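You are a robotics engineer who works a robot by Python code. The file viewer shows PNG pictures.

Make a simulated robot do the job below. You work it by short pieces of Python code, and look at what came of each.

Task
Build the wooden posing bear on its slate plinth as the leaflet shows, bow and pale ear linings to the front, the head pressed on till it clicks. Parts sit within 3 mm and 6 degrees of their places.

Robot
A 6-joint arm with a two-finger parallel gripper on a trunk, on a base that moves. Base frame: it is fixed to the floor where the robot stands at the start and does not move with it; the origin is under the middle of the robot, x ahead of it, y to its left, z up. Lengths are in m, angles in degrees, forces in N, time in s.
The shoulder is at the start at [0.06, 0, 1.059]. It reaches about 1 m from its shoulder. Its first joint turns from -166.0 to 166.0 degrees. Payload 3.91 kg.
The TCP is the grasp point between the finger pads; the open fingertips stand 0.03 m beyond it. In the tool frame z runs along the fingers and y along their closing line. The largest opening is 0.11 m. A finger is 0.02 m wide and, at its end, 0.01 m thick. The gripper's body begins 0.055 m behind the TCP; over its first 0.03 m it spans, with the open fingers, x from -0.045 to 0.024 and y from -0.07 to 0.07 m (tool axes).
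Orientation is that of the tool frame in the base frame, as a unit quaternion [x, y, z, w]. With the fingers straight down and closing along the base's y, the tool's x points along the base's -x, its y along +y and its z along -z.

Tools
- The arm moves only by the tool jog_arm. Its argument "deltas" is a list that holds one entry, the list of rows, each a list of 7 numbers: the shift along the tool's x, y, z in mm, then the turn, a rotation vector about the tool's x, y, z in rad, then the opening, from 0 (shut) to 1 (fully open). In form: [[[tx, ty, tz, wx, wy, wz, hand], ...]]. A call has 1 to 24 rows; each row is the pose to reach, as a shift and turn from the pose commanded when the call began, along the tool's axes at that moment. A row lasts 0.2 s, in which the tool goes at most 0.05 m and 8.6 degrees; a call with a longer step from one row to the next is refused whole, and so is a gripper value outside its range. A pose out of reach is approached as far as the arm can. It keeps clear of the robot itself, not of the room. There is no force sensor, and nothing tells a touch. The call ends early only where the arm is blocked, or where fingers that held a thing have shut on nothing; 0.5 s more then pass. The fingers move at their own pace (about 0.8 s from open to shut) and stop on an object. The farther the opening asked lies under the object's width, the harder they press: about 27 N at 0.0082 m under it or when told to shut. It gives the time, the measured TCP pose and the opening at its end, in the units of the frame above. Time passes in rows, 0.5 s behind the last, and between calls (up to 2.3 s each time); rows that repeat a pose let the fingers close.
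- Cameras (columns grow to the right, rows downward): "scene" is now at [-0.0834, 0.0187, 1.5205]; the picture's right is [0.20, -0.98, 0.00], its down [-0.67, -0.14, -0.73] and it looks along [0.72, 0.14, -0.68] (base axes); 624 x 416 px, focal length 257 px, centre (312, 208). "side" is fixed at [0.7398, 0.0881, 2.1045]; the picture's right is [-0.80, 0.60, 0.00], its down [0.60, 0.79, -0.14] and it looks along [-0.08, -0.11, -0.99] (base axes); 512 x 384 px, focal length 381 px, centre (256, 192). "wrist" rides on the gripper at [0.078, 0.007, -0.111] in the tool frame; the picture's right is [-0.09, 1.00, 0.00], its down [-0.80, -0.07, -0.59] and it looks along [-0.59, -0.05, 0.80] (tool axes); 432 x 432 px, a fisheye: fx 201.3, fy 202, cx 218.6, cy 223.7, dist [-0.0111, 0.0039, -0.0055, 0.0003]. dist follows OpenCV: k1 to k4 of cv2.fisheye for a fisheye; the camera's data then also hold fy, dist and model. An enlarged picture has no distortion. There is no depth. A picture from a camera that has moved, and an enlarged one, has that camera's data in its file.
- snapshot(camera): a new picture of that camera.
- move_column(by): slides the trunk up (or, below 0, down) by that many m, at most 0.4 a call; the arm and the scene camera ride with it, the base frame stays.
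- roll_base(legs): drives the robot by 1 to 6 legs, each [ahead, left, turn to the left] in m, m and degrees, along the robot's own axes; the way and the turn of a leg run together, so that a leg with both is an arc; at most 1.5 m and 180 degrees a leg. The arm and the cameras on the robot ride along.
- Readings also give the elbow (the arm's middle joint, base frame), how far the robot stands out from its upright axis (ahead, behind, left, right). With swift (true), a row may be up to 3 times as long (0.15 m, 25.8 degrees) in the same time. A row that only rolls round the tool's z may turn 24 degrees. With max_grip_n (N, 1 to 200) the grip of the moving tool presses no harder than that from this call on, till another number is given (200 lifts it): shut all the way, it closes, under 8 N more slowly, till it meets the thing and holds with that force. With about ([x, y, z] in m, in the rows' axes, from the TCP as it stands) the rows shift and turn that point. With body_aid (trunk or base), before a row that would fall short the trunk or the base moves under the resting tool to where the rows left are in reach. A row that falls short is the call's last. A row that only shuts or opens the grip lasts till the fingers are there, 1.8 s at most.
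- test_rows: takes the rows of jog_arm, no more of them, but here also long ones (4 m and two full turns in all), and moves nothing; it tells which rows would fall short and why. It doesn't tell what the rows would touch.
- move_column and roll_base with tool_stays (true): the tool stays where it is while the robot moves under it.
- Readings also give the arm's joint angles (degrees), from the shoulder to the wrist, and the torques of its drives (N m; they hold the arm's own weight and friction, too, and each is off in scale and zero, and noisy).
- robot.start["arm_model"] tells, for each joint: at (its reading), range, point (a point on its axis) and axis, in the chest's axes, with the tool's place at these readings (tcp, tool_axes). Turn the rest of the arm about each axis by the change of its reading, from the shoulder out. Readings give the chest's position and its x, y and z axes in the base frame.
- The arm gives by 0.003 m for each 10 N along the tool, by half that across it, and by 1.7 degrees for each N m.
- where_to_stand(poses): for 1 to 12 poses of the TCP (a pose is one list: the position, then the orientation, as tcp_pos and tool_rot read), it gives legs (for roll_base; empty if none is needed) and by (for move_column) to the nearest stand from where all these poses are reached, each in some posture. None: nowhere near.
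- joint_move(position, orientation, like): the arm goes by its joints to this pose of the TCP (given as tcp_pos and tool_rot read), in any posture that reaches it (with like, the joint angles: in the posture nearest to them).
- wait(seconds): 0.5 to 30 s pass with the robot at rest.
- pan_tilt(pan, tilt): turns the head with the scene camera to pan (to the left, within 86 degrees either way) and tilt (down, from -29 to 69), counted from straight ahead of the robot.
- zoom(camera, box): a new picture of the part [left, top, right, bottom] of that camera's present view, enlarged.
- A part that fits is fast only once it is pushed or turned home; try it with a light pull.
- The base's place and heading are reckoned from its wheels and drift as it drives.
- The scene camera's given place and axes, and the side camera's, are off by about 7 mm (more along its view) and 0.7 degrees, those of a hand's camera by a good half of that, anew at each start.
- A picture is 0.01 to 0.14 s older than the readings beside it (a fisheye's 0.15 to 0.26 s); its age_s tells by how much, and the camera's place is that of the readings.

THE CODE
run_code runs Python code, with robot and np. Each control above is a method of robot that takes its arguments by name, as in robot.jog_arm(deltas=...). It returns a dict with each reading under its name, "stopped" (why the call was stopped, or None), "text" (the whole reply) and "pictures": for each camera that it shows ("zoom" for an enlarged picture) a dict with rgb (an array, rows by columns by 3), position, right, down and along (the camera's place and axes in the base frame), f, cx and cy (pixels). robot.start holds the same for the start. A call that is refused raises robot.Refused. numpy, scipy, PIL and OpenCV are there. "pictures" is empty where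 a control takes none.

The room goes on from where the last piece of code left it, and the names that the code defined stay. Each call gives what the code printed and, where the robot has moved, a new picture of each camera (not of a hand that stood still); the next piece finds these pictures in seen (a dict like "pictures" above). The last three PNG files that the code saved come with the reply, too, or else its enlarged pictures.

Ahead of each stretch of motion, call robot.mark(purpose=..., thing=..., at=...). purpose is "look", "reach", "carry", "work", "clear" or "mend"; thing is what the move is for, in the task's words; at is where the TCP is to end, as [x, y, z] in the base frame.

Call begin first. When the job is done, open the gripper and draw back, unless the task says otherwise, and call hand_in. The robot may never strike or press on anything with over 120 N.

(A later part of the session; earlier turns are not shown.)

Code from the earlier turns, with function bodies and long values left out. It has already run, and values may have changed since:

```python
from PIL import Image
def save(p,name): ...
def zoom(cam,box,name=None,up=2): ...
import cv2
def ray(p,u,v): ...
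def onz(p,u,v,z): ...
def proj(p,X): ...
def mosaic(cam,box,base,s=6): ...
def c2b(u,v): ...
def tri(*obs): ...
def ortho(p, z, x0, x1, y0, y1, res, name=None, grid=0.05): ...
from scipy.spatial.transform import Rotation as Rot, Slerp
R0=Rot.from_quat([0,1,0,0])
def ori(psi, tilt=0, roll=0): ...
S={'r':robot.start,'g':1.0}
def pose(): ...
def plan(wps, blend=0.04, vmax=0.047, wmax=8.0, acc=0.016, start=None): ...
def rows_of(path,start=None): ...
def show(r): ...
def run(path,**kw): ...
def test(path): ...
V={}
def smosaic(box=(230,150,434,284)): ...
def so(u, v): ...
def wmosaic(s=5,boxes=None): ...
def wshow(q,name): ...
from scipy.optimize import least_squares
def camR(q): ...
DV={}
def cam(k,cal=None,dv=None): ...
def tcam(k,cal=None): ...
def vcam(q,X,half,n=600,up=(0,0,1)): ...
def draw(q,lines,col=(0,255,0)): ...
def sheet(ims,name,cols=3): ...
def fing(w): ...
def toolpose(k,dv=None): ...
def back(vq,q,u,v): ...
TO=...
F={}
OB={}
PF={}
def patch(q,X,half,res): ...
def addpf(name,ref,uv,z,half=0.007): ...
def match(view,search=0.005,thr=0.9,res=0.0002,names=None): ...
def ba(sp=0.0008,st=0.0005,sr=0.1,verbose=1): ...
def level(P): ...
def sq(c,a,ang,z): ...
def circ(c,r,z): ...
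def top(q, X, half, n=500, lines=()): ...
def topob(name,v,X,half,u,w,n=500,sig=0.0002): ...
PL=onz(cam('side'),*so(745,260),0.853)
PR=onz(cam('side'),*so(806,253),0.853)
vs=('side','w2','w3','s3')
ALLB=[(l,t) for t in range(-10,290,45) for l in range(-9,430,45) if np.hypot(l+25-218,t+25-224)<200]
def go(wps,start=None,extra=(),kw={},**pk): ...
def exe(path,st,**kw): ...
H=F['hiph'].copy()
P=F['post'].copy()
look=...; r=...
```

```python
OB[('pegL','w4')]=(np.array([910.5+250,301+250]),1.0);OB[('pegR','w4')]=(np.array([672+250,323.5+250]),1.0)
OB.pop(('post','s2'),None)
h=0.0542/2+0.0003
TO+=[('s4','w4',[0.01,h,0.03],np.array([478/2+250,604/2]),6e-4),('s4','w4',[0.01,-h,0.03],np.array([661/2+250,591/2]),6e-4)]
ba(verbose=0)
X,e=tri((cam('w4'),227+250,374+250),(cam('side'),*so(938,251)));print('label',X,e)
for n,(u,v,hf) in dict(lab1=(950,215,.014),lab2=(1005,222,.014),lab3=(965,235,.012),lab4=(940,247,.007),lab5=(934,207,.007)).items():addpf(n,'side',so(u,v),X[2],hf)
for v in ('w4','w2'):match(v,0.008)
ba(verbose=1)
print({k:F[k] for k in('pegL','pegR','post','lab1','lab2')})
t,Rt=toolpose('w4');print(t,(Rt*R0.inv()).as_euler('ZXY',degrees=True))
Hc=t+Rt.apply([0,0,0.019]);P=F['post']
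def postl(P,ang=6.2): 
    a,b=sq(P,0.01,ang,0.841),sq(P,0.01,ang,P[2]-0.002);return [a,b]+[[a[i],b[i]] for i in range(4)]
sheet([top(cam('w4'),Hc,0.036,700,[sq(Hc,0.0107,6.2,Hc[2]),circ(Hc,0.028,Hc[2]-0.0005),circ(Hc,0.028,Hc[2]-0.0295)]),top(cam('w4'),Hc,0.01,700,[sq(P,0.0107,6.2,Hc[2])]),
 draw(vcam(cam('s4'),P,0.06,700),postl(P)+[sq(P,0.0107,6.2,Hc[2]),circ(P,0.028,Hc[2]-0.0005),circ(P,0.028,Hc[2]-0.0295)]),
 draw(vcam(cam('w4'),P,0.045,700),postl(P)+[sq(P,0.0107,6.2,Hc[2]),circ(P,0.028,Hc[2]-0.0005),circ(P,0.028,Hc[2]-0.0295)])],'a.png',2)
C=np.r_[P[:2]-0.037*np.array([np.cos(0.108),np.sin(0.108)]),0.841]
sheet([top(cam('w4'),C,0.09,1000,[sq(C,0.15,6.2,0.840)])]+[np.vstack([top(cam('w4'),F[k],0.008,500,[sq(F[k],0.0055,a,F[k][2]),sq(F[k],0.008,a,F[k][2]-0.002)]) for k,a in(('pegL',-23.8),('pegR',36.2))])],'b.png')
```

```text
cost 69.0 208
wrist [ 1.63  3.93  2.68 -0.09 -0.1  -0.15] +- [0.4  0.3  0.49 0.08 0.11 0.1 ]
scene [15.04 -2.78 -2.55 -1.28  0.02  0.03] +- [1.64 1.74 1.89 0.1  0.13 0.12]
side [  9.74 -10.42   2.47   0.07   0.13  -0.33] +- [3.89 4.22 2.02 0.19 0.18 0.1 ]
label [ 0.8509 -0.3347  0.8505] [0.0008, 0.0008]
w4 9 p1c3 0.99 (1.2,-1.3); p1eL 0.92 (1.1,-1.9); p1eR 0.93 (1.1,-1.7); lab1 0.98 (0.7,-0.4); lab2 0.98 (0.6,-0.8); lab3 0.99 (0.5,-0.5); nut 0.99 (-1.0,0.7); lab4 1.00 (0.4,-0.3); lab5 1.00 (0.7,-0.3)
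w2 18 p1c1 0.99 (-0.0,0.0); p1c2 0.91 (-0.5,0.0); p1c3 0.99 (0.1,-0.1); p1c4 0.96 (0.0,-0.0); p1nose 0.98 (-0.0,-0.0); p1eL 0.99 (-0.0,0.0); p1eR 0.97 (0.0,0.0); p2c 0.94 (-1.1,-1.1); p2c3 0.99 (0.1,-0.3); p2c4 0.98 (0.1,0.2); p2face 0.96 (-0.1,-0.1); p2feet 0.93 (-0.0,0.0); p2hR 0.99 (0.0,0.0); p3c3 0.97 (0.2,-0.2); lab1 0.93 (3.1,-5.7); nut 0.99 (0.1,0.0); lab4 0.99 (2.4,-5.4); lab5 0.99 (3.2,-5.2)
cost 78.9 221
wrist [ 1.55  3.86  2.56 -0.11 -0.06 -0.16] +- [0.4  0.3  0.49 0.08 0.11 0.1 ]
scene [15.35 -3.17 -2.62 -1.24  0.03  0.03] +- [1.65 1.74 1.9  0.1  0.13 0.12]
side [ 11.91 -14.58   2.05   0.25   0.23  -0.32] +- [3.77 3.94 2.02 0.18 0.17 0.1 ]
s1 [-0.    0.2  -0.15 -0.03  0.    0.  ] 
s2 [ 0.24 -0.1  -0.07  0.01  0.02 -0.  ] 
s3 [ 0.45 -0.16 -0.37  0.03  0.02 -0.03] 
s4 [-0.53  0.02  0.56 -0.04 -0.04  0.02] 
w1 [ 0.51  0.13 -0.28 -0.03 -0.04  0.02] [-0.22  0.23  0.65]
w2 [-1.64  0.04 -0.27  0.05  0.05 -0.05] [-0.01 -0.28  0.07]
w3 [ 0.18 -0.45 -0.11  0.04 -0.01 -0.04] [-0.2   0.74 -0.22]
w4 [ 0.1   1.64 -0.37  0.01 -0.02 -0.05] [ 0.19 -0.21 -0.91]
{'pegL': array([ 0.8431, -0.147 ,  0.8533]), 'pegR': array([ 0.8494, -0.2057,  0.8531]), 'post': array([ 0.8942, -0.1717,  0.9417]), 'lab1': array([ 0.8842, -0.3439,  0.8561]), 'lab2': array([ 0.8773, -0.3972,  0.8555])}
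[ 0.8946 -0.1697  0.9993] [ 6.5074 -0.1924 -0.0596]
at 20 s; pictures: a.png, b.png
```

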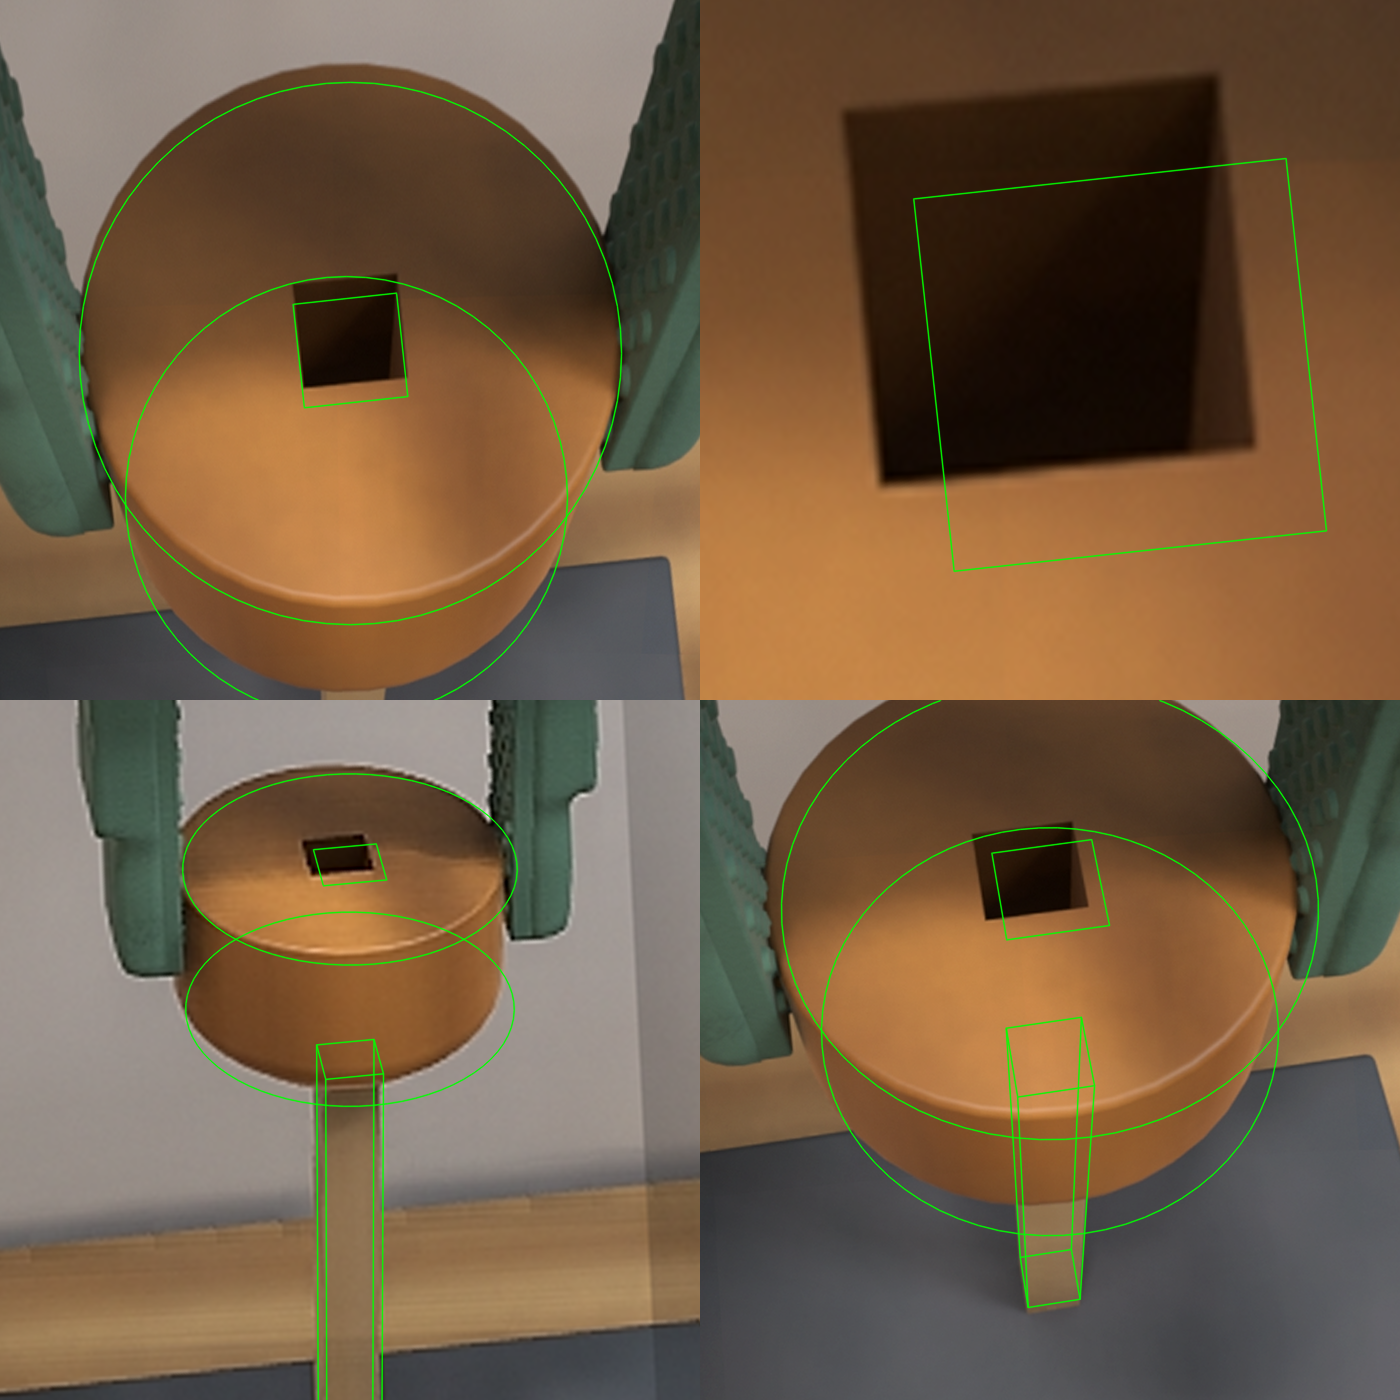

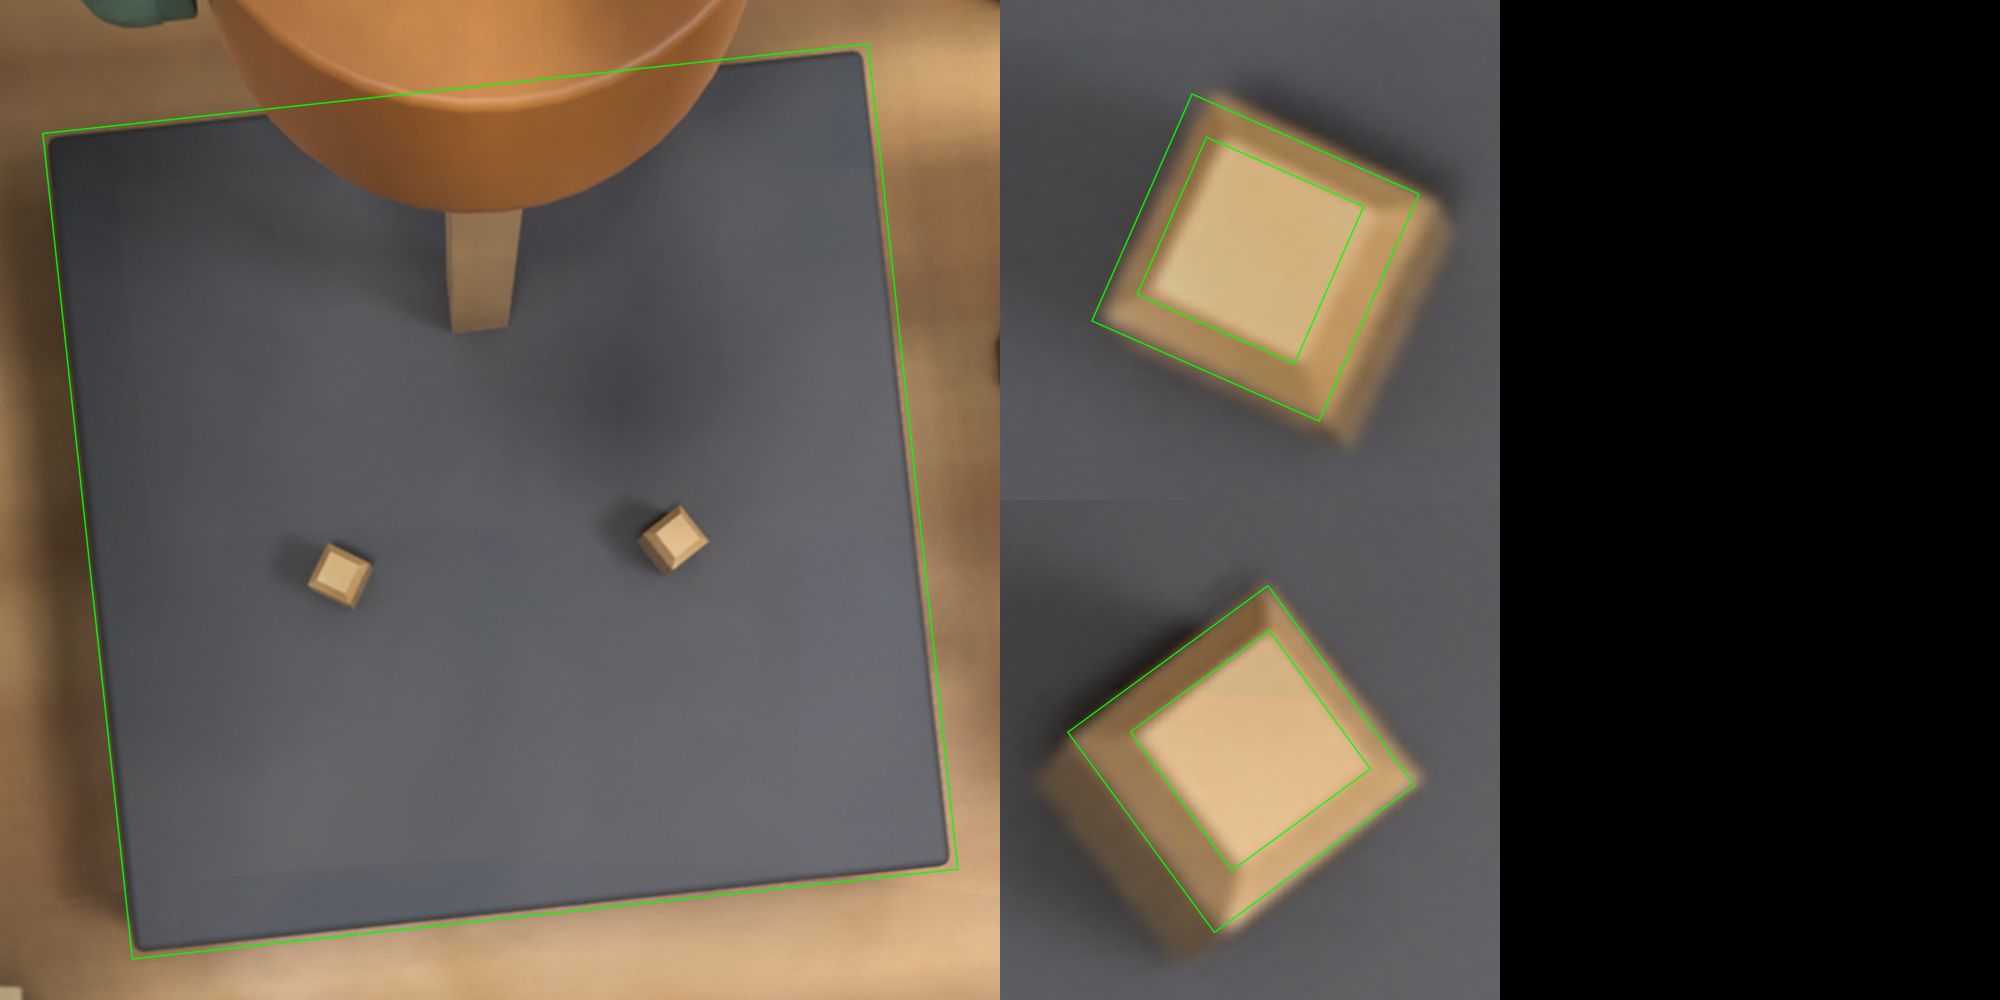

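```python
from scipy.ndimage import map_coordinates, gaussian_filter1d
def edges(q,P3,T3,rng,step=0.0001):
    # strongest colour edge along the image normal of each model point; returns pixel points, normals, strength
    uv=proj(q,P3);tv=proj(q,P3+T3*1e-4)-uv;tv/=np.linalg.norm(tv,axis=1,keepdims=True);n=np.c_[-tv[:,1],tv[:,0]]
    k=q['f']/np.linalg.norm(P3.mean(0)-q['position']);ds=0.25;s=np.arange(-rng*k-2,rng*k+2+ds,ds)
    pr=0
    for o in(-1,0,1):
        G=uv[:,None]+s[None,:,None]*n[:,None]+o*tv[:,None]-0.5
        pr=pr+np.stack([map_coordinates(q['rgb'][...,c],[G[...,1],G[...,0]],order=1,output=float) for c in range(3)],-1)/3
    g=np.linalg.norm(gaussian_filter1d(pr,4,axis=1,order=1),axis=2)/ds
    i=(g*np.exp(-0.5*(s/(rng*k+1))**2)).argmax(1)
    return uv+s[i,None]*n,n,g[np.arange(len(i)),i],k
def efit(model,x0,sig,rngs=(0.002,0.001,0.0006,0.0005),minG=2.5):
    # model(x) -> list of (cam, points, tangents); sig: prior sigma per parameter
    x0=np.array(x0,float);x=x0.copy();sig=np.array(sig,float)
    for rg in rngs:
        E=[edges(q,P3,T3,rg) for q,P3,T3 in model(x)]
        def res(x):
            r=[np.where(g>minG,((proj(q,P3)-e)*n).sum(1)/k/max(0.0002,0.7/k),0) for (q,P3,T3),(e,n,g,k) in zip(model(x),E)]
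            r=np.concatenate(r);return np.r_[r/(1+r**2)**0.3,(x-x0)/sig]
        s=least_squares(res,x,x_scale=sig);x=s.x
    sd=np.sqrt(np.diag(np.linalg.inv(s.jac.T@s.jac)))
    print('fit',np.round(x,5).tolist(),'\n sd',np.round(sd,5).tolist(),'rms',round(float(np.sqrt(np.mean(s.fun**2))),2));return x
def seg(a,b,n=8,m=0.15):
    a,b=np.array(a),np.array(b);t=np.linspace(m,1-m,n)[:,None];return a+(b-a)*t,np.tile((b-a)/np.linalg.norm(b-a),(n,1))
def arc(r,z,a0,a1,n=30,c=(0,0)):
    t=np.radians(np.linspace(a0,a1,n));return np.c_[c[0]+r*np.cos(t),c[1]+r*np.sin(t),np.full(n,z)],np.c_[-np.sin(t),np.cos(t),0*t]
def cat(L): return np.vstack([l[0] for l in L]),np.vstack([l[1] for l in L])
def sqe(a,z,c=(0,0),ang=0,n=8):
    s=sq(c,a,ang,z);return cat([seg(s[i],s[i+1],n) for i in range(4)])
def rotx(x): return Rot.from_euler('ZXY',x[3:6],degrees=True)
def place(x,PT): R=rotx(x);return x[:3]+R.apply(PT[0]),R.apply(PT[1])
def showfit(M,name,half=0.04,n=600,X=None):
    ims=[]
    for q,P3,T3 in M:
        c=P3.mean(0) if X is None else X;up=(1,0,0) if q['cam']=='side' else (0,0,1)
        v=vcam(q,c,half,n,up);im=v['rgb'].copy()
        for u in proj(v,P3)-0.5:cv2.circle(im,tuple(np.int32(u*16)),16,(0,255,0),-1,cv2.LINE_AA,4)
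        ims.append(im)
    sheet(ims,name,3)
def hipm(cs):
    def m(x):
        r,h=x[6:8];return [(q,*place(x,cat([sqe(0.0107,0),arc(r-0.0003,-0.0003,-55,55),arc(r-0.0003,-h+0.0003,125,235)]))) for q in cs]
    return m
m=hipm([cam(v) for v in('w2','w3','s2')]);x=efit(m,[*F['hiph'],14,0,0,0.0277,0.029],[.003,.003,.003,3,.1,.1,.001,.003]);showfit(m(x),'a.png');xh0=x
m=hipm([cam(v) for v in('w4','s4')]);x=efit(m,[*(Hc+[0.002,0,0]),6,0,0,*xh0[6:8]],[.003,.003,.003,3,3,3,.0001,.0001]);showfit(m(x),'b.png');xh=x
print('in tool',Rt.inv().apply(x[:3]-t),'bottom',x[:3]+rotx(x).apply([0,0,-x[7]]),'post',P)
```

```text
fit [0.86755, 0.00093, 0.85103, 13.3895, 0.00582, -0.03047, 0.02789, 0.02678] 
 sd [9e-05, 3e-05, 0.00018, 0.62959, 0.0869, 0.08427, 5e-05, 0.0002] rms 0.4
fit [0.8965, -0.16972, 0.98054, 5.95262, -0.06675, -0.13704, 0.02798, 0.02687] 
 sd [0.0001, 5e-05, 0.00013, 0.79507, 0.21091, 0.16332, 5e-05, 9e-05] rms 0.34
in tool [-0.0019 -0.0002  0.0188] bottom [ 0.8966 -0.1697  0.9537] post [ 0.8942 -0.1717  0.9417]
at 20 s; pictures: a.png, b.png
```

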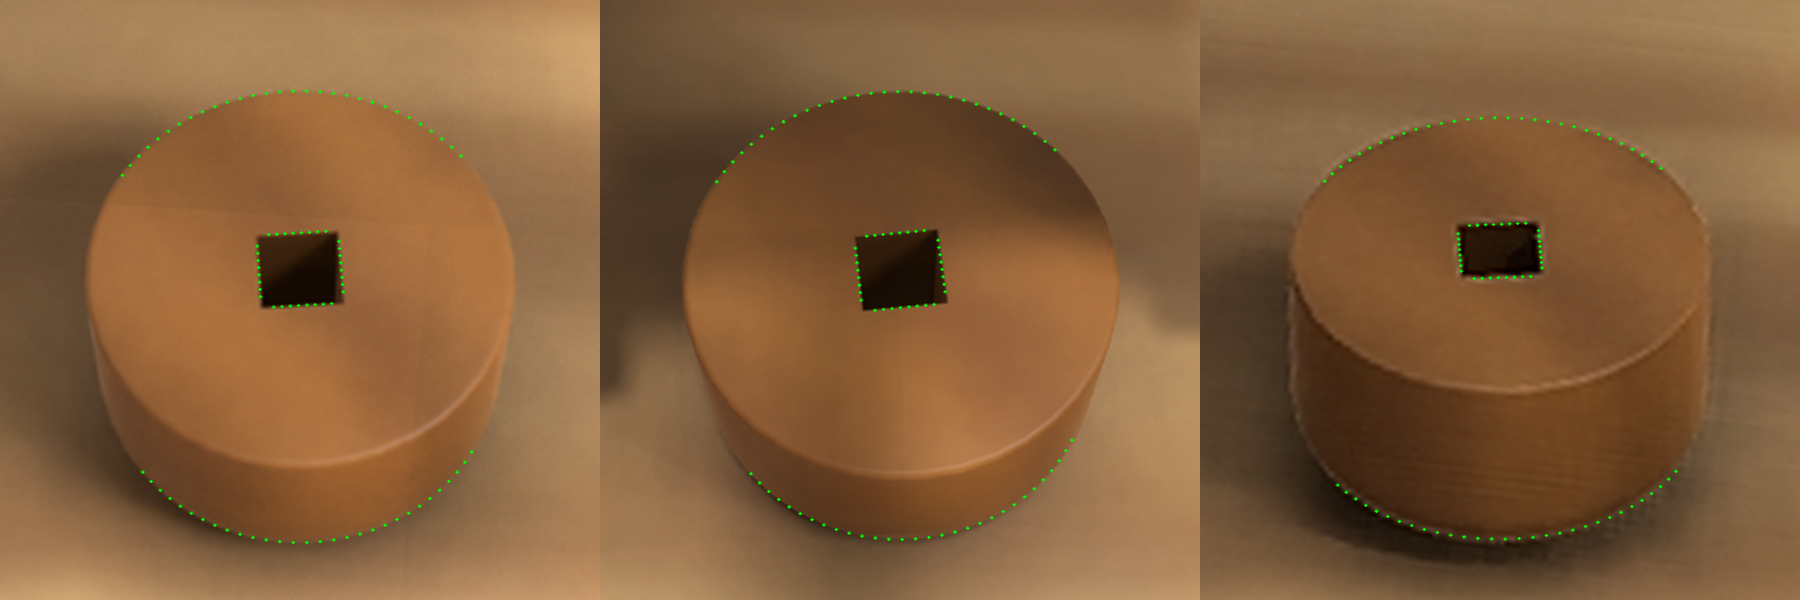

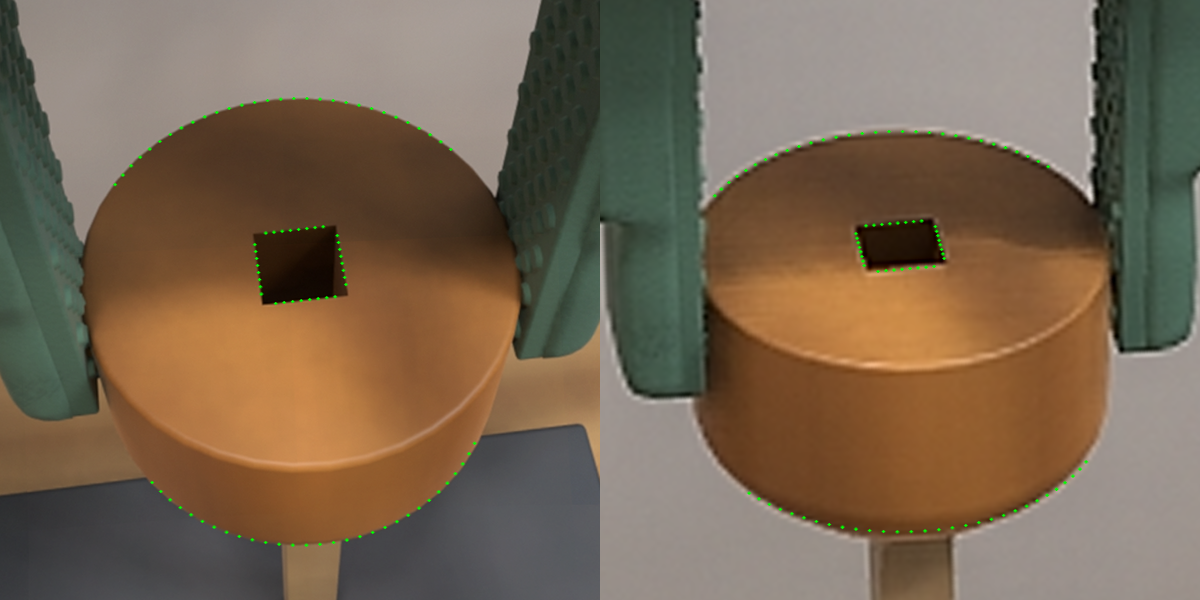

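```python
def locate(k):
    q=V[k];ob=[(F[f],*OB[(f,a)]) for f,a in OB if a==k]
    def res(d):
        c=cam(k,None,d);r=[d/np.r_[[0.0009]*3,[np.radians(0.06)]*3]]
        for X,uv,s in ob:
            e=(proj(c,X)[0]-uv)/s;r.append(e/(1+(np.linalg.norm(e)/1.5)**2)**0.35)
        if q['cam']=='wrist':r.append((toolpose(k,d)[0]-q['tcp'])/0.0005)
        return np.concatenate(r)
    s=least_squares(res,np.zeros(6),x_scale=1e-3);DV[k]=s.x
    if q['cam']=='wrist':
        t,Rt=toolpose(k);e=(Rt*R0.inv()).as_euler('ZXY',degrees=True);print(k,len(ob),'cost %.1f'%s.cost,'tool',t,np.round(e*[1,1,-1],2),'reading-tool',np.round((q['tcp']-t)*1000,1))
    else:print(k,len(ob),'cost %.1f'%s.cost)
for k in('pegL','pegR'):
    OB[(k,'w4')]=(proj(cam('w4'),F[k]+([0,-0.0004,0] if k=='pegL' else [0,-0.00015,0]))[0],0.7);PF[k]=('w4',0.0038)
for v in('w2','w3','s1','s2','s3','s4'):
    old={k:OB[k] for k in OB if k[1]==v and k[0] in('pegL','pegR')};match(v,0.002,0.85,names=['pegL','pegR']);OB.update(old)
def look(k,show_='a.png',scene=True,box=(228,130,432,264)):
    V[k]=wmosaic(boxes=[(max(6,min(l,381)),max(6,t)) for l,t in ALLB]);match(k);locate(k)
    if scene:
        s='s'+k[1:];V[s]=smosaic(box);match(s,0.003);locate(s)
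    if show_:wshow(V[k],show_)
t,Rt=toolpose('w4');d=np.r_[P[:2]-[0.8966,-0.1697],-0.009]
r=go([(t+d,ori(6.6))],start=(t,Rt),acc=0.004)
look('w5',None)
t,Rt=toolpose('w5');m=hipm([cam(v) for v in('w5','s5')]);x=efit(m,[*(t+Rt.apply([-0.0019,-0.0002,0.0188])),6,0,0,*xh0[6:8]],[.003,.003,.003,3,3,3,.0001,.0001])
print('bottom',x[:3]+rotx(x).apply([0,0,-x[7]]),'post',P)
```

```text
w2 2 pegL 0.96 (-0.1,0.8); pegR 0.96 (-0.1,0.5)
w3 2 pegL 0.93 (-0.0,0.7); pegR 0.93 (-0.3,0.1)
s1 2 pegL 0.91 (0.4,0.7); pegR 0.89 (0.5,0.2)
s2 2 pegL 0.90 (0.2,0.7); pegR 0.89 (0.4,0.1)
s3 2 pegL 0.91 (-0.0,0.6); pegR 0.90 (0.1,0.2)
s4 2 pegL 0.91 (1.6,0.5); pegR 0.91 (1.9,0.0)
t 20.6 tcp [0.8925, -0.1729, 0.9899] psi 6.54 roll 0.21 tilt 0.36 w 0.0542 stopped None 
  J [43.5, 62.6, 0.0, 36.0, 0.4, 80.9, -15.7] T [0.0, -20.98, 0.42, -9.75, -0.85, 0.84, 0.04] chest [0.1531, -0.0313, 1.0589]
w5 11 p1c3 0.99 (2.0,-1.1); p1eL 0.96 (1.8,-0.5); p1eR 0.93 (1.7,-0.7); lab1 0.98 (1.8,-1.2); lab2 0.98 (2.0,-1.4); lab3 0.98 (2.0,-1.3); nut 0.99 (2.3,-1.5); lab4 1.00 (1.9,-1.2); lab5 1.00 (1.9,-1.3); pegL 0.99 (1.8,-0.4); pegR 0.99 (1.8,-0.9)
w5 11 cost 7.1 tool [ 0.8918 -0.1724  0.9899] [6.55 0.4  0.44] reading-tool [ 0.7 -0.5 -0. ]
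s5 4 p1c1 0.97 (-0.2,-0.0); p1c3 0.99 (0.3,-0.1); pegL 0.92 (0.4,0.5); pegR 0.91 (0.7,0.2)
s5 4 cost 0.7
fit [0.89391, -0.17219, 0.97109, 5.76867, 0.4979, -0.40367, 0.028, 0.02684] 
 sd [0.00011, 5e-05, 0.00013, 0.81369, 0.21468, 0.16486, 5e-05, 9e-05] rms 0.35
bottom [ 0.8941 -0.1719  0.9443] post [ 0.8942 -0.1717  0.9417]
at 21 s; pictures: scene, wrist, side, 365_zoom.png, 366_zoom.png, 367_zoom.png
```

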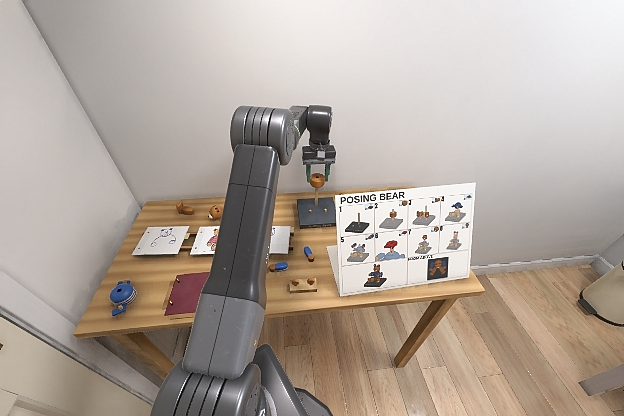

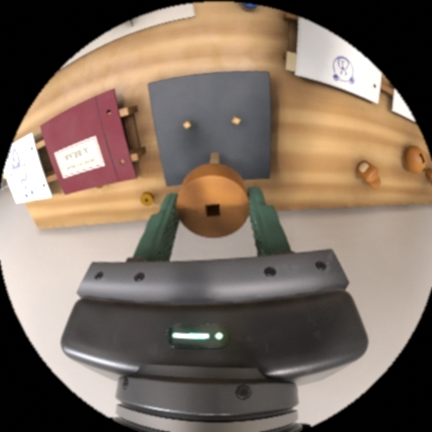

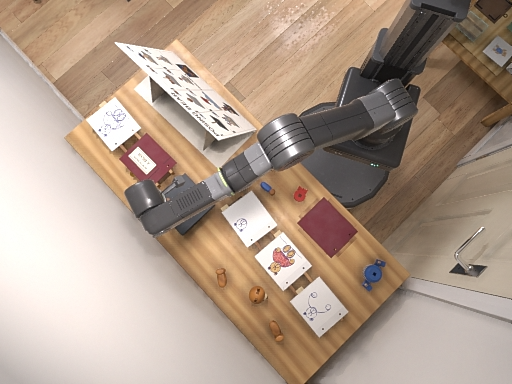

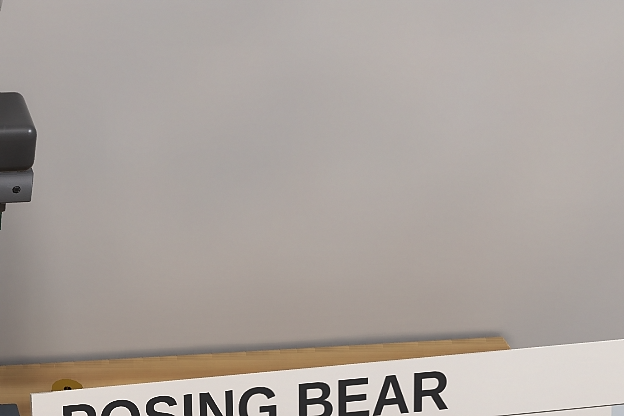

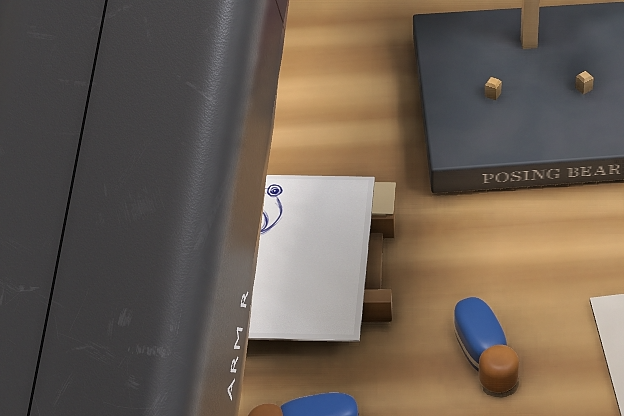

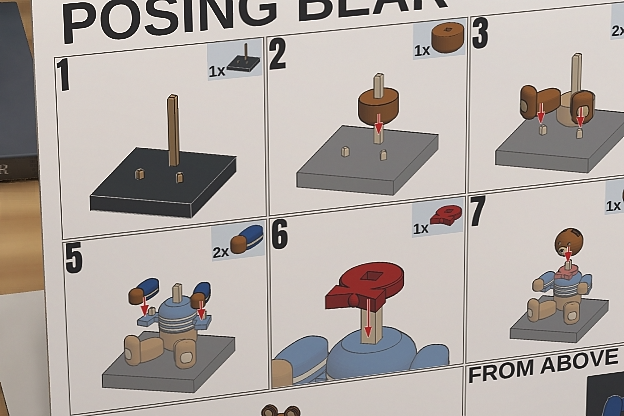

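```python
def rel(d,g=None,rot=None,**pk):
    c=S['cmd'];return go([(c[0]+np.array(d),rot if rot is not None else c[1],g)],**pk)
def handpic(): return zoom('wrist',[165,160,265,260])
def handshift(a,b,roi=(170,170,250,260)):
    l,t_,r_,b_=roi;M=cv2.matchTemplate(b['rgb'][t_-30:b_+30,l-30:r_+30],a['rgb'][t_:b_,l:r_],cv2.TM_CCOEFF_NORMED);i,j=np.unravel_index(M.argmax(),M.shape);return int(j-30),int(i-30),round(float(M.max()),2)
a=handpic()
r=rel([0,0,-0.009],vmax=0.003,acc=0.003)
sh=handshift(a,handpic());print(sh)
if r['tcp_pos'][2]<0.9825 and abs(sh[1])<4:
    r=rel([0,0,-0.091],rot=Rot.from_euler('xy',[-0.25,0.25],degrees=True)*S['cmd'][1],vmax=0.012,acc=0.005);print(handshift(a,handpic()))
p=zoom('scene',[265,165,369,234],'a.png');p=zoom('wrist',[140,130,290,280],'b.png')
```

```text
t 21.6 tcp [0.8926, -0.1733, 0.9809] psi 6.54 roll 0.21 tilt 0.36 w 0.0542 stopped None 
  J [43.5, 63.2, 0.0, 36.4, 0.4, 80.1, -15.8] T [2.28, -20.18, 0.44, -9.22, -0.91, 1.19, 0.0] chest [0.1531, -0.0312, 1.0589]
(0, 0, 1.0)
t 24.0 tcp [0.8925, -0.1719, 0.8936] psi 6.42 roll 0.11 tilt 0.12 w 0.0542 stopped None 
  J [43.4, 68.9, 0.0, 39.4, 0.2, 71.5, -15.6] T [1.04, -18.22, 0.48, -7.94, -0.71, 0.35, 0.03] chest [0.1521, -0.0306, 1.0602]
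(-16, -21, 0.65)
at 24 s; pictures: scene, wrist, side, a.png, b.png
```

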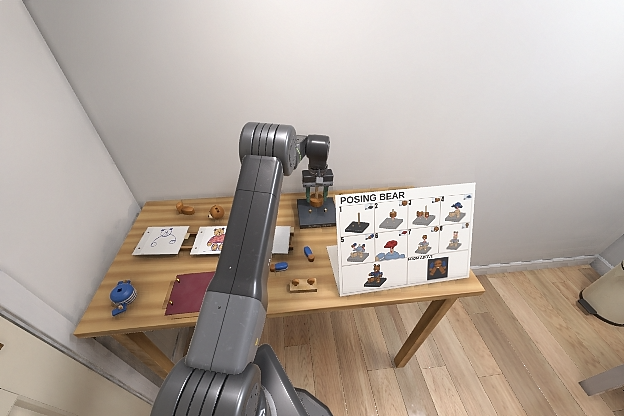

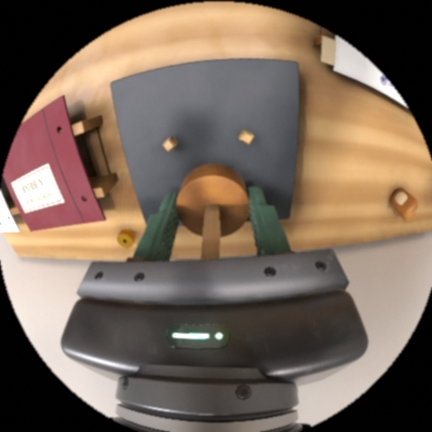

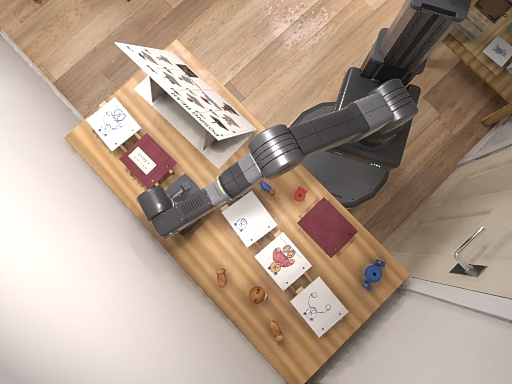

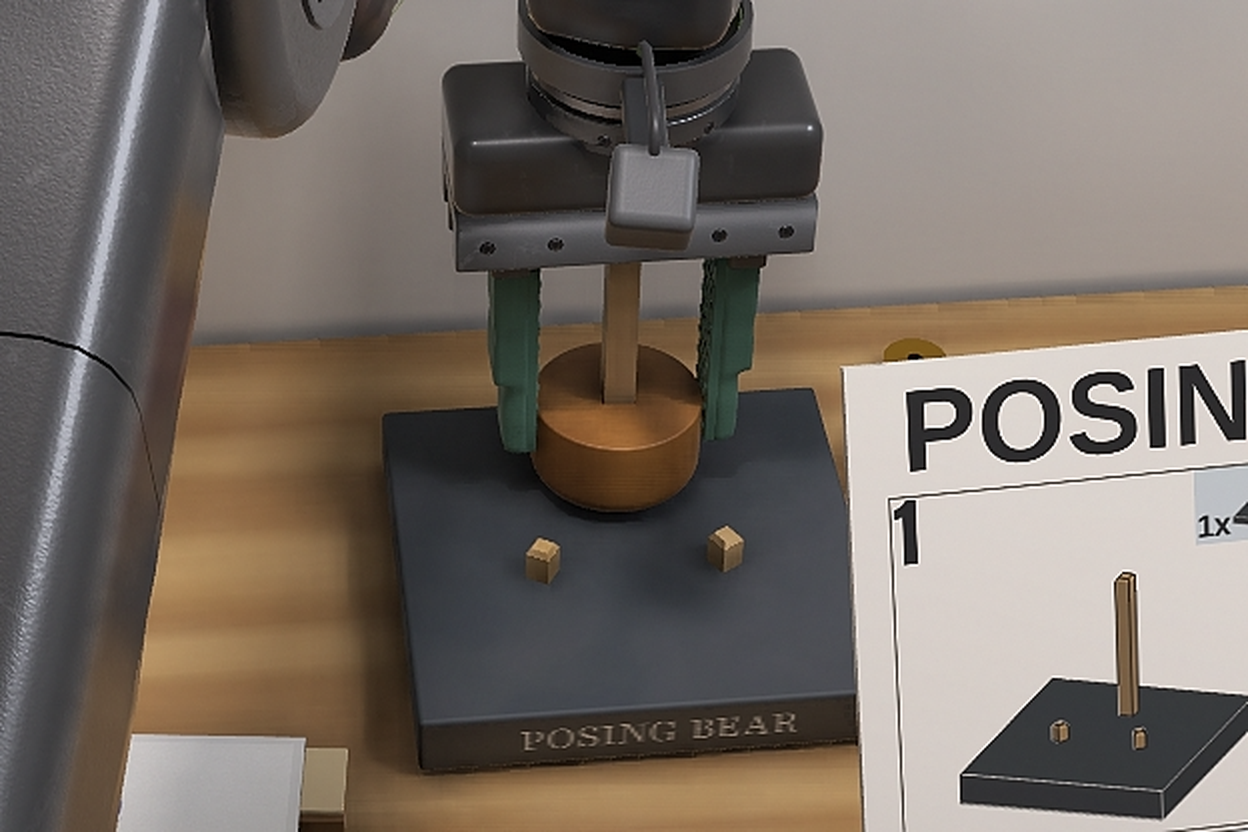

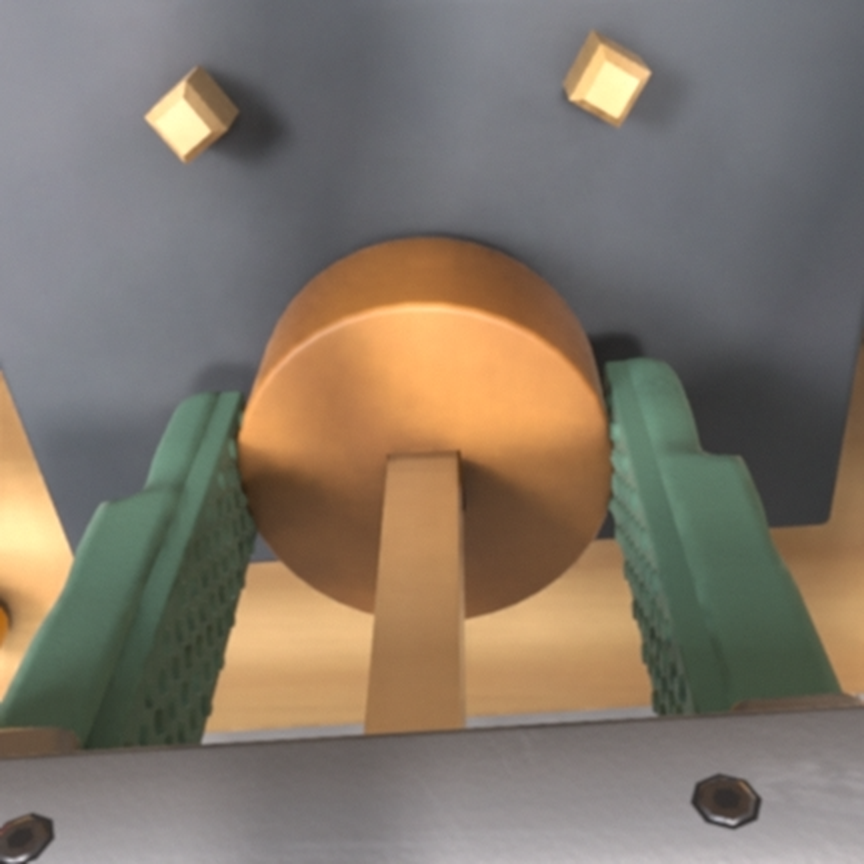

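```python
look('w6',None)
ba(verbose=1)
t,Rt=toolpose('w6')
print({k:F[k] for k in('pegL','pegR','post')},t)
def hipm2(cs):
    def m(x):
        r,h=x[6:8];return [(q,*place(x,cat([arc(r-0.0003,-0.0003,-60,-22,12),arc(r-0.0003,-0.0003,22,60,12),arc(r-0.0003,-h+0.0003,125,235)]))) for q in cs]
    return m
m=hipm2([cam(v) for v in('w6','s6')]);x=efit(m,[*(t+Rt.apply([-0.0019,-0.0002,0.0188])),6,0,0,*xh0[6:8]],[.003,.003,.003,.1,1,1,.0001,.0001])
# plinth model: origin at post foot, x towards the back
def plm(cs):
    def m(x):
        out=[];fw,lat,ph,pa,hw,bk,fr=x[6:13]
        for q,parts in cs:
            L=[]
            if 'p' in parts:L+=[sqe(0.0055,ph,(-fw,s*lat),-s*pa,5) for s in(1,-1)]
            if 'f' in parts:L+=[seg([-fr,hw,-.0005],[-fr,-hw,-.0005],20,.05)]
            if 'l' in parts:L+=[seg([-fr,hw,-.0005],[bk,hw,-.0005],20,.05)]
            if 'r' in parts:L+=[seg([-fr,-hw,-.0005],[bk,-hw,-.0005],20,.05)]
            if 'b' in parts:L+=[seg([bk,s*hw,-.0005],[bk,s*0.055,-.0005],5) for s in(1,-1)]
            if 'o' in parts:L+=[seg([-.005,.005,0],[-.005,-.005,0],6)]
            out.append((q,*place(x,cat(L))))
        return out
    return m
m=plm([(cam('w4'),'pflrbo'),(cam('w5'),'pflrbo'),(cam('w6'),'pflr'),(cam('w2'),'pro'),(cam('side'),'prbo'),(cam('s2'),'bo')])
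xp=efit(m,[*F['post'][:2],0.841,6.2,0,0,0.0475,0.0296,0.0125,30,0.074,0.037,0.111],[.0003,.001,.002,1,.01,.01,.001,.001,.002,2,.001,.001,.001],rngs=(0.0008,0.0005,0.0004));showfit(m(xp),'a.png',0.09)
```

```text
w6 7 p1c3 0.99 (0.9,-1.2); lab1 0.98 (2.5,-4.0); nut 0.99 (3.1,-2.9); lab4 0.99 (2.1,-4.0); lab5 1.00 (2.6,-3.8); pegL 0.99 (1.3,-0.6); pegR 0.98 (1.6,-2.0)
w6 7 cost 13.2 tool [ 0.8917 -0.1711  0.8927] [6.54 0.34 0.11] reading-tool [ 0.8 -0.8  0.9]
s6 3 p1c1 0.97 (-0.3,0.1); p1c3 0.99 (0.4,0.1); pegL 0.91 (0.6,0.6)
s6 3 cost 0.8
cost 95.7 297
wrist [ 1.73  4.04  2.41 -0.04 -0.09 -0.18] +- [0.38 0.27 0.46 0.07 0.1  0.09]
scene [14.6  -3.17 -1.67 -1.3   0.03  0.05] +- [1.52 1.59 1.73 0.1  0.12 0.1 ]
side [ 11.71 -13.57   3.05   0.2    0.22  -0.3 ] +- [3.51 3.55 1.75 0.16 0.16 0.08]
s1 [-0.1   0.21 -0.16 -0.02 -0.01 -0.01] 
s2 [ 0.03 -0.1   0.05  0.01  0.   -0.  ] 
s3 [ 0.3  -0.15 -0.32  0.01  0.    0.  ] 
s4 [-0.33  0.04  0.49 -0.02 -0.01  0.01] 
s5 [ 0.08 -0.01 -0.03  0.    0.   -0.  ] 
s6 [ 0.16 -0.02 -0.05 -0.    0.   -0.  ] 
w1 [ 0.52 -0.12 -0.21 -0.02 -0.04 -0.  ] [-0.22  0.49  0.58]
w2 [-1.46 -0.09  0.    0.02  0.03 -0.05] [-0.18 -0.16 -0.21]
w3 [ 0.59 -0.6   0.06 -0.01 -0.02 -0.01] [-0.61  0.89 -0.39]
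w4 [ 0.3   1.38 -0.27 -0.05 -0.06 -0.01] [-0.01  0.05 -1.01]
w5 [-1.12  0.63 -0.27 -0.03  0.1   0.01] [ 0.17 -0.28 -0.36]
w6 [-0.68  0.98 -1.4   0.06 -0.01 -0.1 ] [ 0.22 -0.19  0.57]
{'pegL': array([ 0.8434, -0.1473,  0.8537]), 'pegR': array([ 0.8497, -0.2062,  0.8537]), 'post': array([ 0.8946, -0.172 ,  0.9423])} [ 0.8923 -0.1717  0.893 ]
fit [0.89365, -0.17121, 0.87507, 5.99999, -0.63825, -0.26903, 0.02785, 0.02677] 
 sd [0.00026, 0.00019, 0.00021, 0.1, 0.57332, 0.48276, 6e-05, 0.0001] rms 0.31
fit [0.89364, -0.17184, 0.84161, 6.29396, -0.00094, 0.00058, 0.0472, 0.02967, 0.01169, 31.3605, 0.07396, 0.03788, 0.11035] 
 sd [7e-05, 3e-05, 0.00011, 0.02326, 0.00986, 0.00992, 8e-05, 4e-05, 0.00014, 0.81681, 5e-05, 0.0001, 9e-05] rms 0.64
at 24 s; pictures: a.png
```

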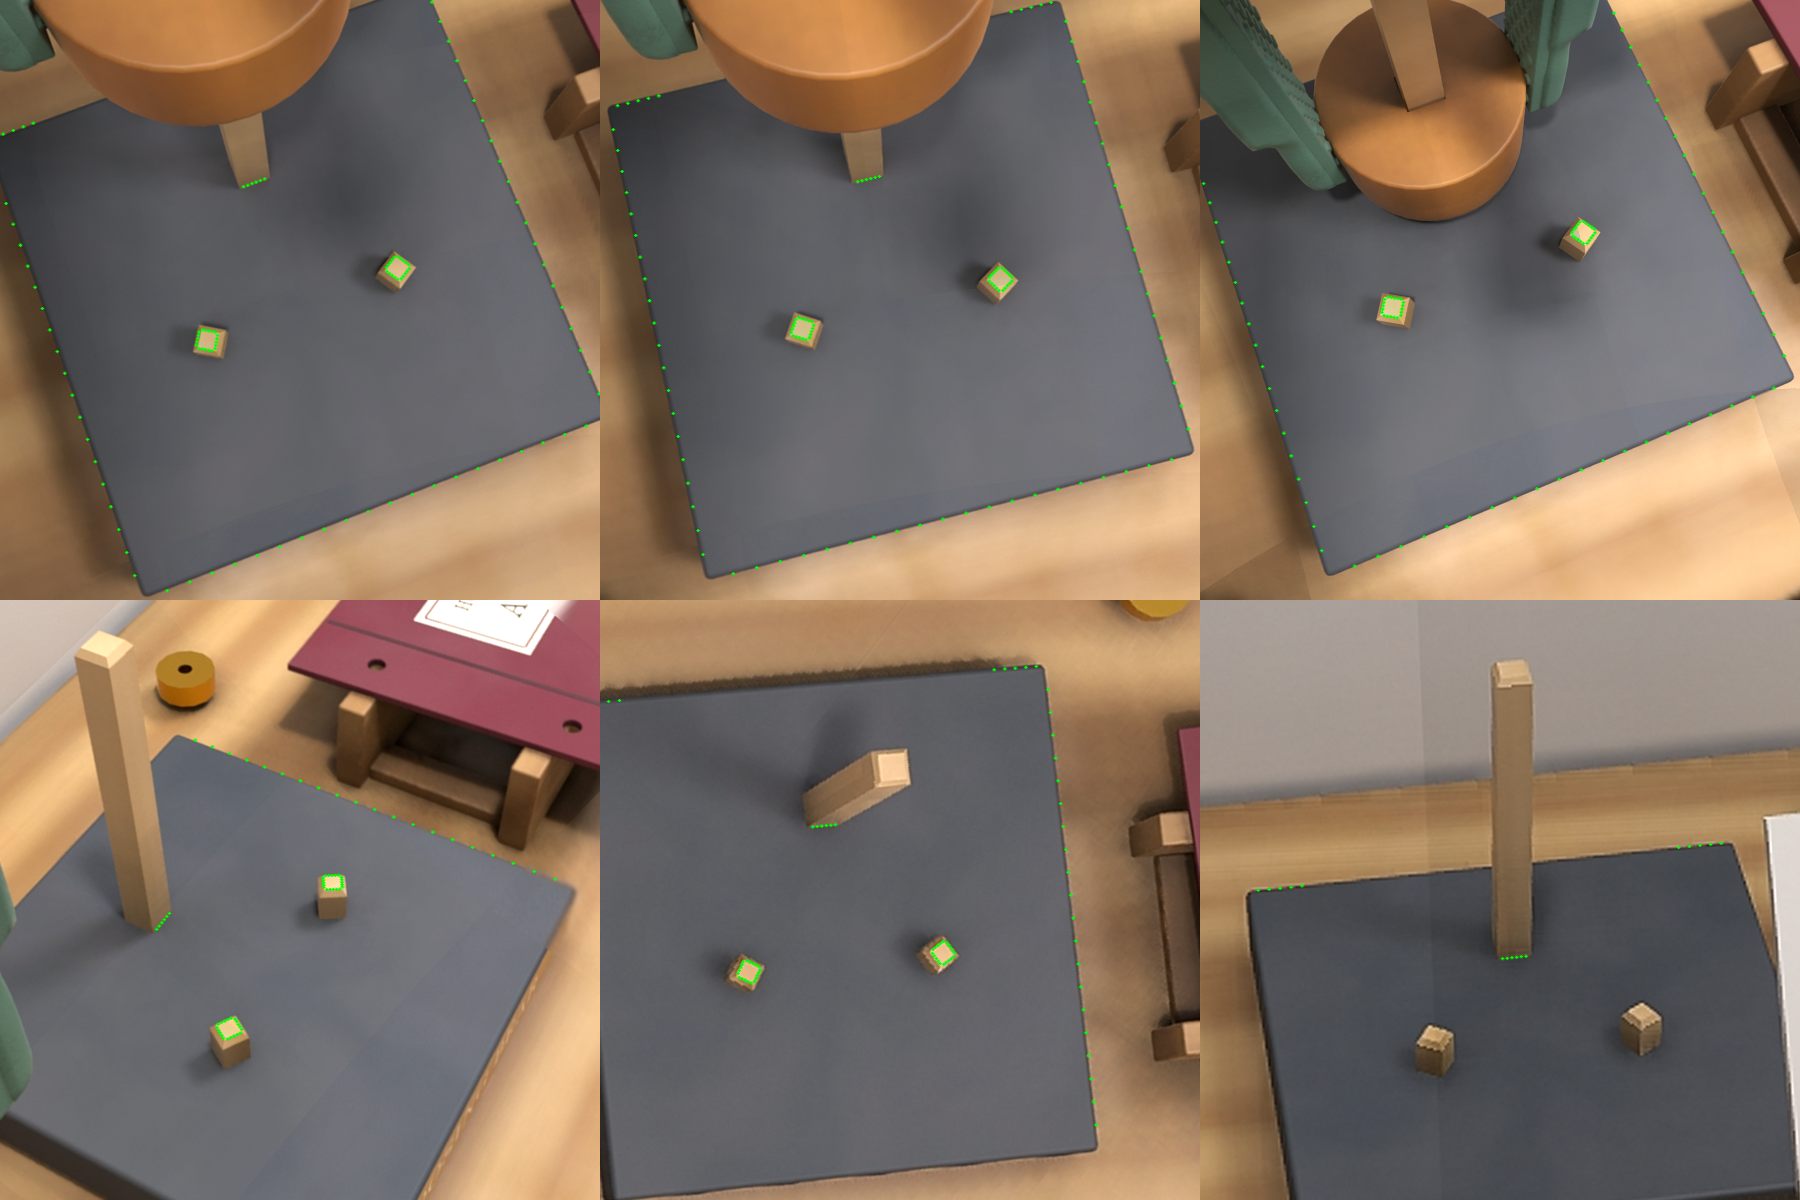

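```python
def sup(n,a,b,c,p,q):
    pd=p/(p-1);qd=q/(q-1);u=np.abs(n*[a,b,c])+1e-12
    w=(u[:,0]**pd+u[:,1]**pd)**(1/pd);h=(w**qd+u[:,2]**qd)**(1/qd);k=(w/h)**(qd-1)
    return np.sign(n)*np.c_[a*k*(u[:,0]/w)**(pd-1),b*k*(u[:,1]/w)**(pd-1),c*(u[:,2]/h)**(qd-1)]
def inside(Pn,B):
    d=np.abs((Pn-B[0])/B[1][:3]);p,q=B[1][3:];return ((d[...,0]**p+d[...,1]**p)**(q/p)+d[...,2]**q)**(1/q)
def sil(o,B,n=60):
    c=np.array(B[0]);v=c-o;D=np.linalg.norm(v);v=v/D;e1=np.cross(v,[0.3,1,0.01]);e1/=np.linalg.norm(e1);e2=np.cross(v,e1)
    t=np.linspace(0,2*np.pi,n,endpoint=False)+0.03;n0=np.cos(t)[:,None]*e1+np.sin(t)[:,None]*e2;N=n0
    for i in range(3):
        Pn=c+sup(N,*B[1]);d=Pn-o;N=n0-v*((n0*d).sum(1)/(d@v))[:,None]
    return Pn,np.cross(v,n0)
def vis(o,Pn,Bs,i):
    m=np.ones(len(Pn),bool);d=o-Pn;d/=np.linalg.norm(d,axis=1,keepdims=True)
    G=Pn[:,None]+d[:,None]*np.linspace(-0.06,0.06,121)[None,:,None]
    for j,B in enumerate(Bs):
        if j!=i:m&=inside(G,B).min(1)>1.06
    return m
def green(q,P3,rad=0.0015):
    uv=proj(q,P3);k=q['f']/np.linalg.norm(P3.mean(0)-q['position'])*rad;bad=np.zeros(len(uv),bool)
    for dx,dy in((0,0),(1,0),(-1,0),(0,1),(0,-1)):
        c=np.stack([map_coordinates(q['rgb'][...,j],[uv[:,1]+dy*k,uv[:,0]+dx*k],order=0,output=float) for j in range(3)],-1)
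        bad|=(c[:,1]>c[:,0]*1.05)&(c[:,1]>c[:,2]*1.03)
    return bad
def blobm(cs,bodies,filt=None):
    masks={}
    def m(x):
        out=[];Bs=bodies(x[6:]);R=rotx(x)
        for ci,q in enumerate(cs):
            o=R.inv().apply(q['position']-x[:3]);L=[]
            for i,B in enumerate(Bs):
                Pn,T=sil(o,B)
                if (ci,i) not in masks:
                    mk=vis(o,Pn,Bs,i)&~green(q,x[:3]+R.apply(Pn))
                    if filt is not None:mk&=filt(ci,i,Pn)
                    masks[ci,i]=mk
                L.append((Pn[masks[ci,i]],T[masks[ci,i]]))
            out.append((q,*place(x,cat(L))))
        return out
    return m
# leg frame: origin under the thigh centre on the table, x towards the foot
def legB(s):
    a,b,c,p,q,fx,fa,fb,fc,fp,fq=s[:11];return [(np.array([0,0,c]),np.array([a,b,c,p,q])),(np.array([fx,0,fc]),np.array([fa,fb,fc,fp,fq]))]
ZT=0.8235
ls0=[0.026,0.0135,0.013,2.6,3.5,0.026,0.0095,0.015,0.02,2.1,3.5];lsig=[.002,.001,.002,.4,1,.002,.001,.001,.003,.3,1]
A0=onz(cam('side'),*so(489,199),0.84);B0=onz(cam('side'),*so(257,244),0.84);print(A0,B0)
cs=[cam(v) for v in('side','w4','w6','s2')]
x=np.r_[A0[:2],ZT,-118,0,0,ls0]
for it in range(2):
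    m=blobm(cs,legB);x=efit(m,x,[.003,.003,.001,4,.01,.01,*lsig])
showfit(m(x),'a.png',0.042);xA=x
```

```text
[0.9046 0.1005 0.84  ] [0.8619 0.328  0.84  ]
fit [0.90392, 0.10024, 0.82105, -119.42822, -0.00023, 8e-05, 0.02711, 0.01412, 0.01173, 2.2843, 3.07266, 0.02558, 0.00907, 0.01568, 0.01992, 2.17653, 4.45685] 
 sd [0.00019, 0.00035, 0.00024, 0.15049, 0.01, 0.01, 0.00041, 0.00014, 0.00035, 0.06602, 0.2712, 0.00041, 0.0002, 9e-05, 0.00024, 0.07428, 0.26016] rms 0.63
fit [0.904, 0.1003, 0.82086, -120.10141, -0.0003, -0.00013, 0.02698, 0.01422, 0.00965, 2.3925, 4.0633, 0.02558, 0.00878, 0.01586, 0.01942, 2.24648, 6.09462] 
 sd [0.00018, 0.00032, 0.00023, 0.11335, 0.00999, 0.01, 0.00038, 0.00011, 0.0003, 0.05912, 0.37747, 0.00038, 0.0002, 9e-05, 0.00022, 0.08095, 0.45343] rms 0.64
at 24 s; pictures: a.png
```

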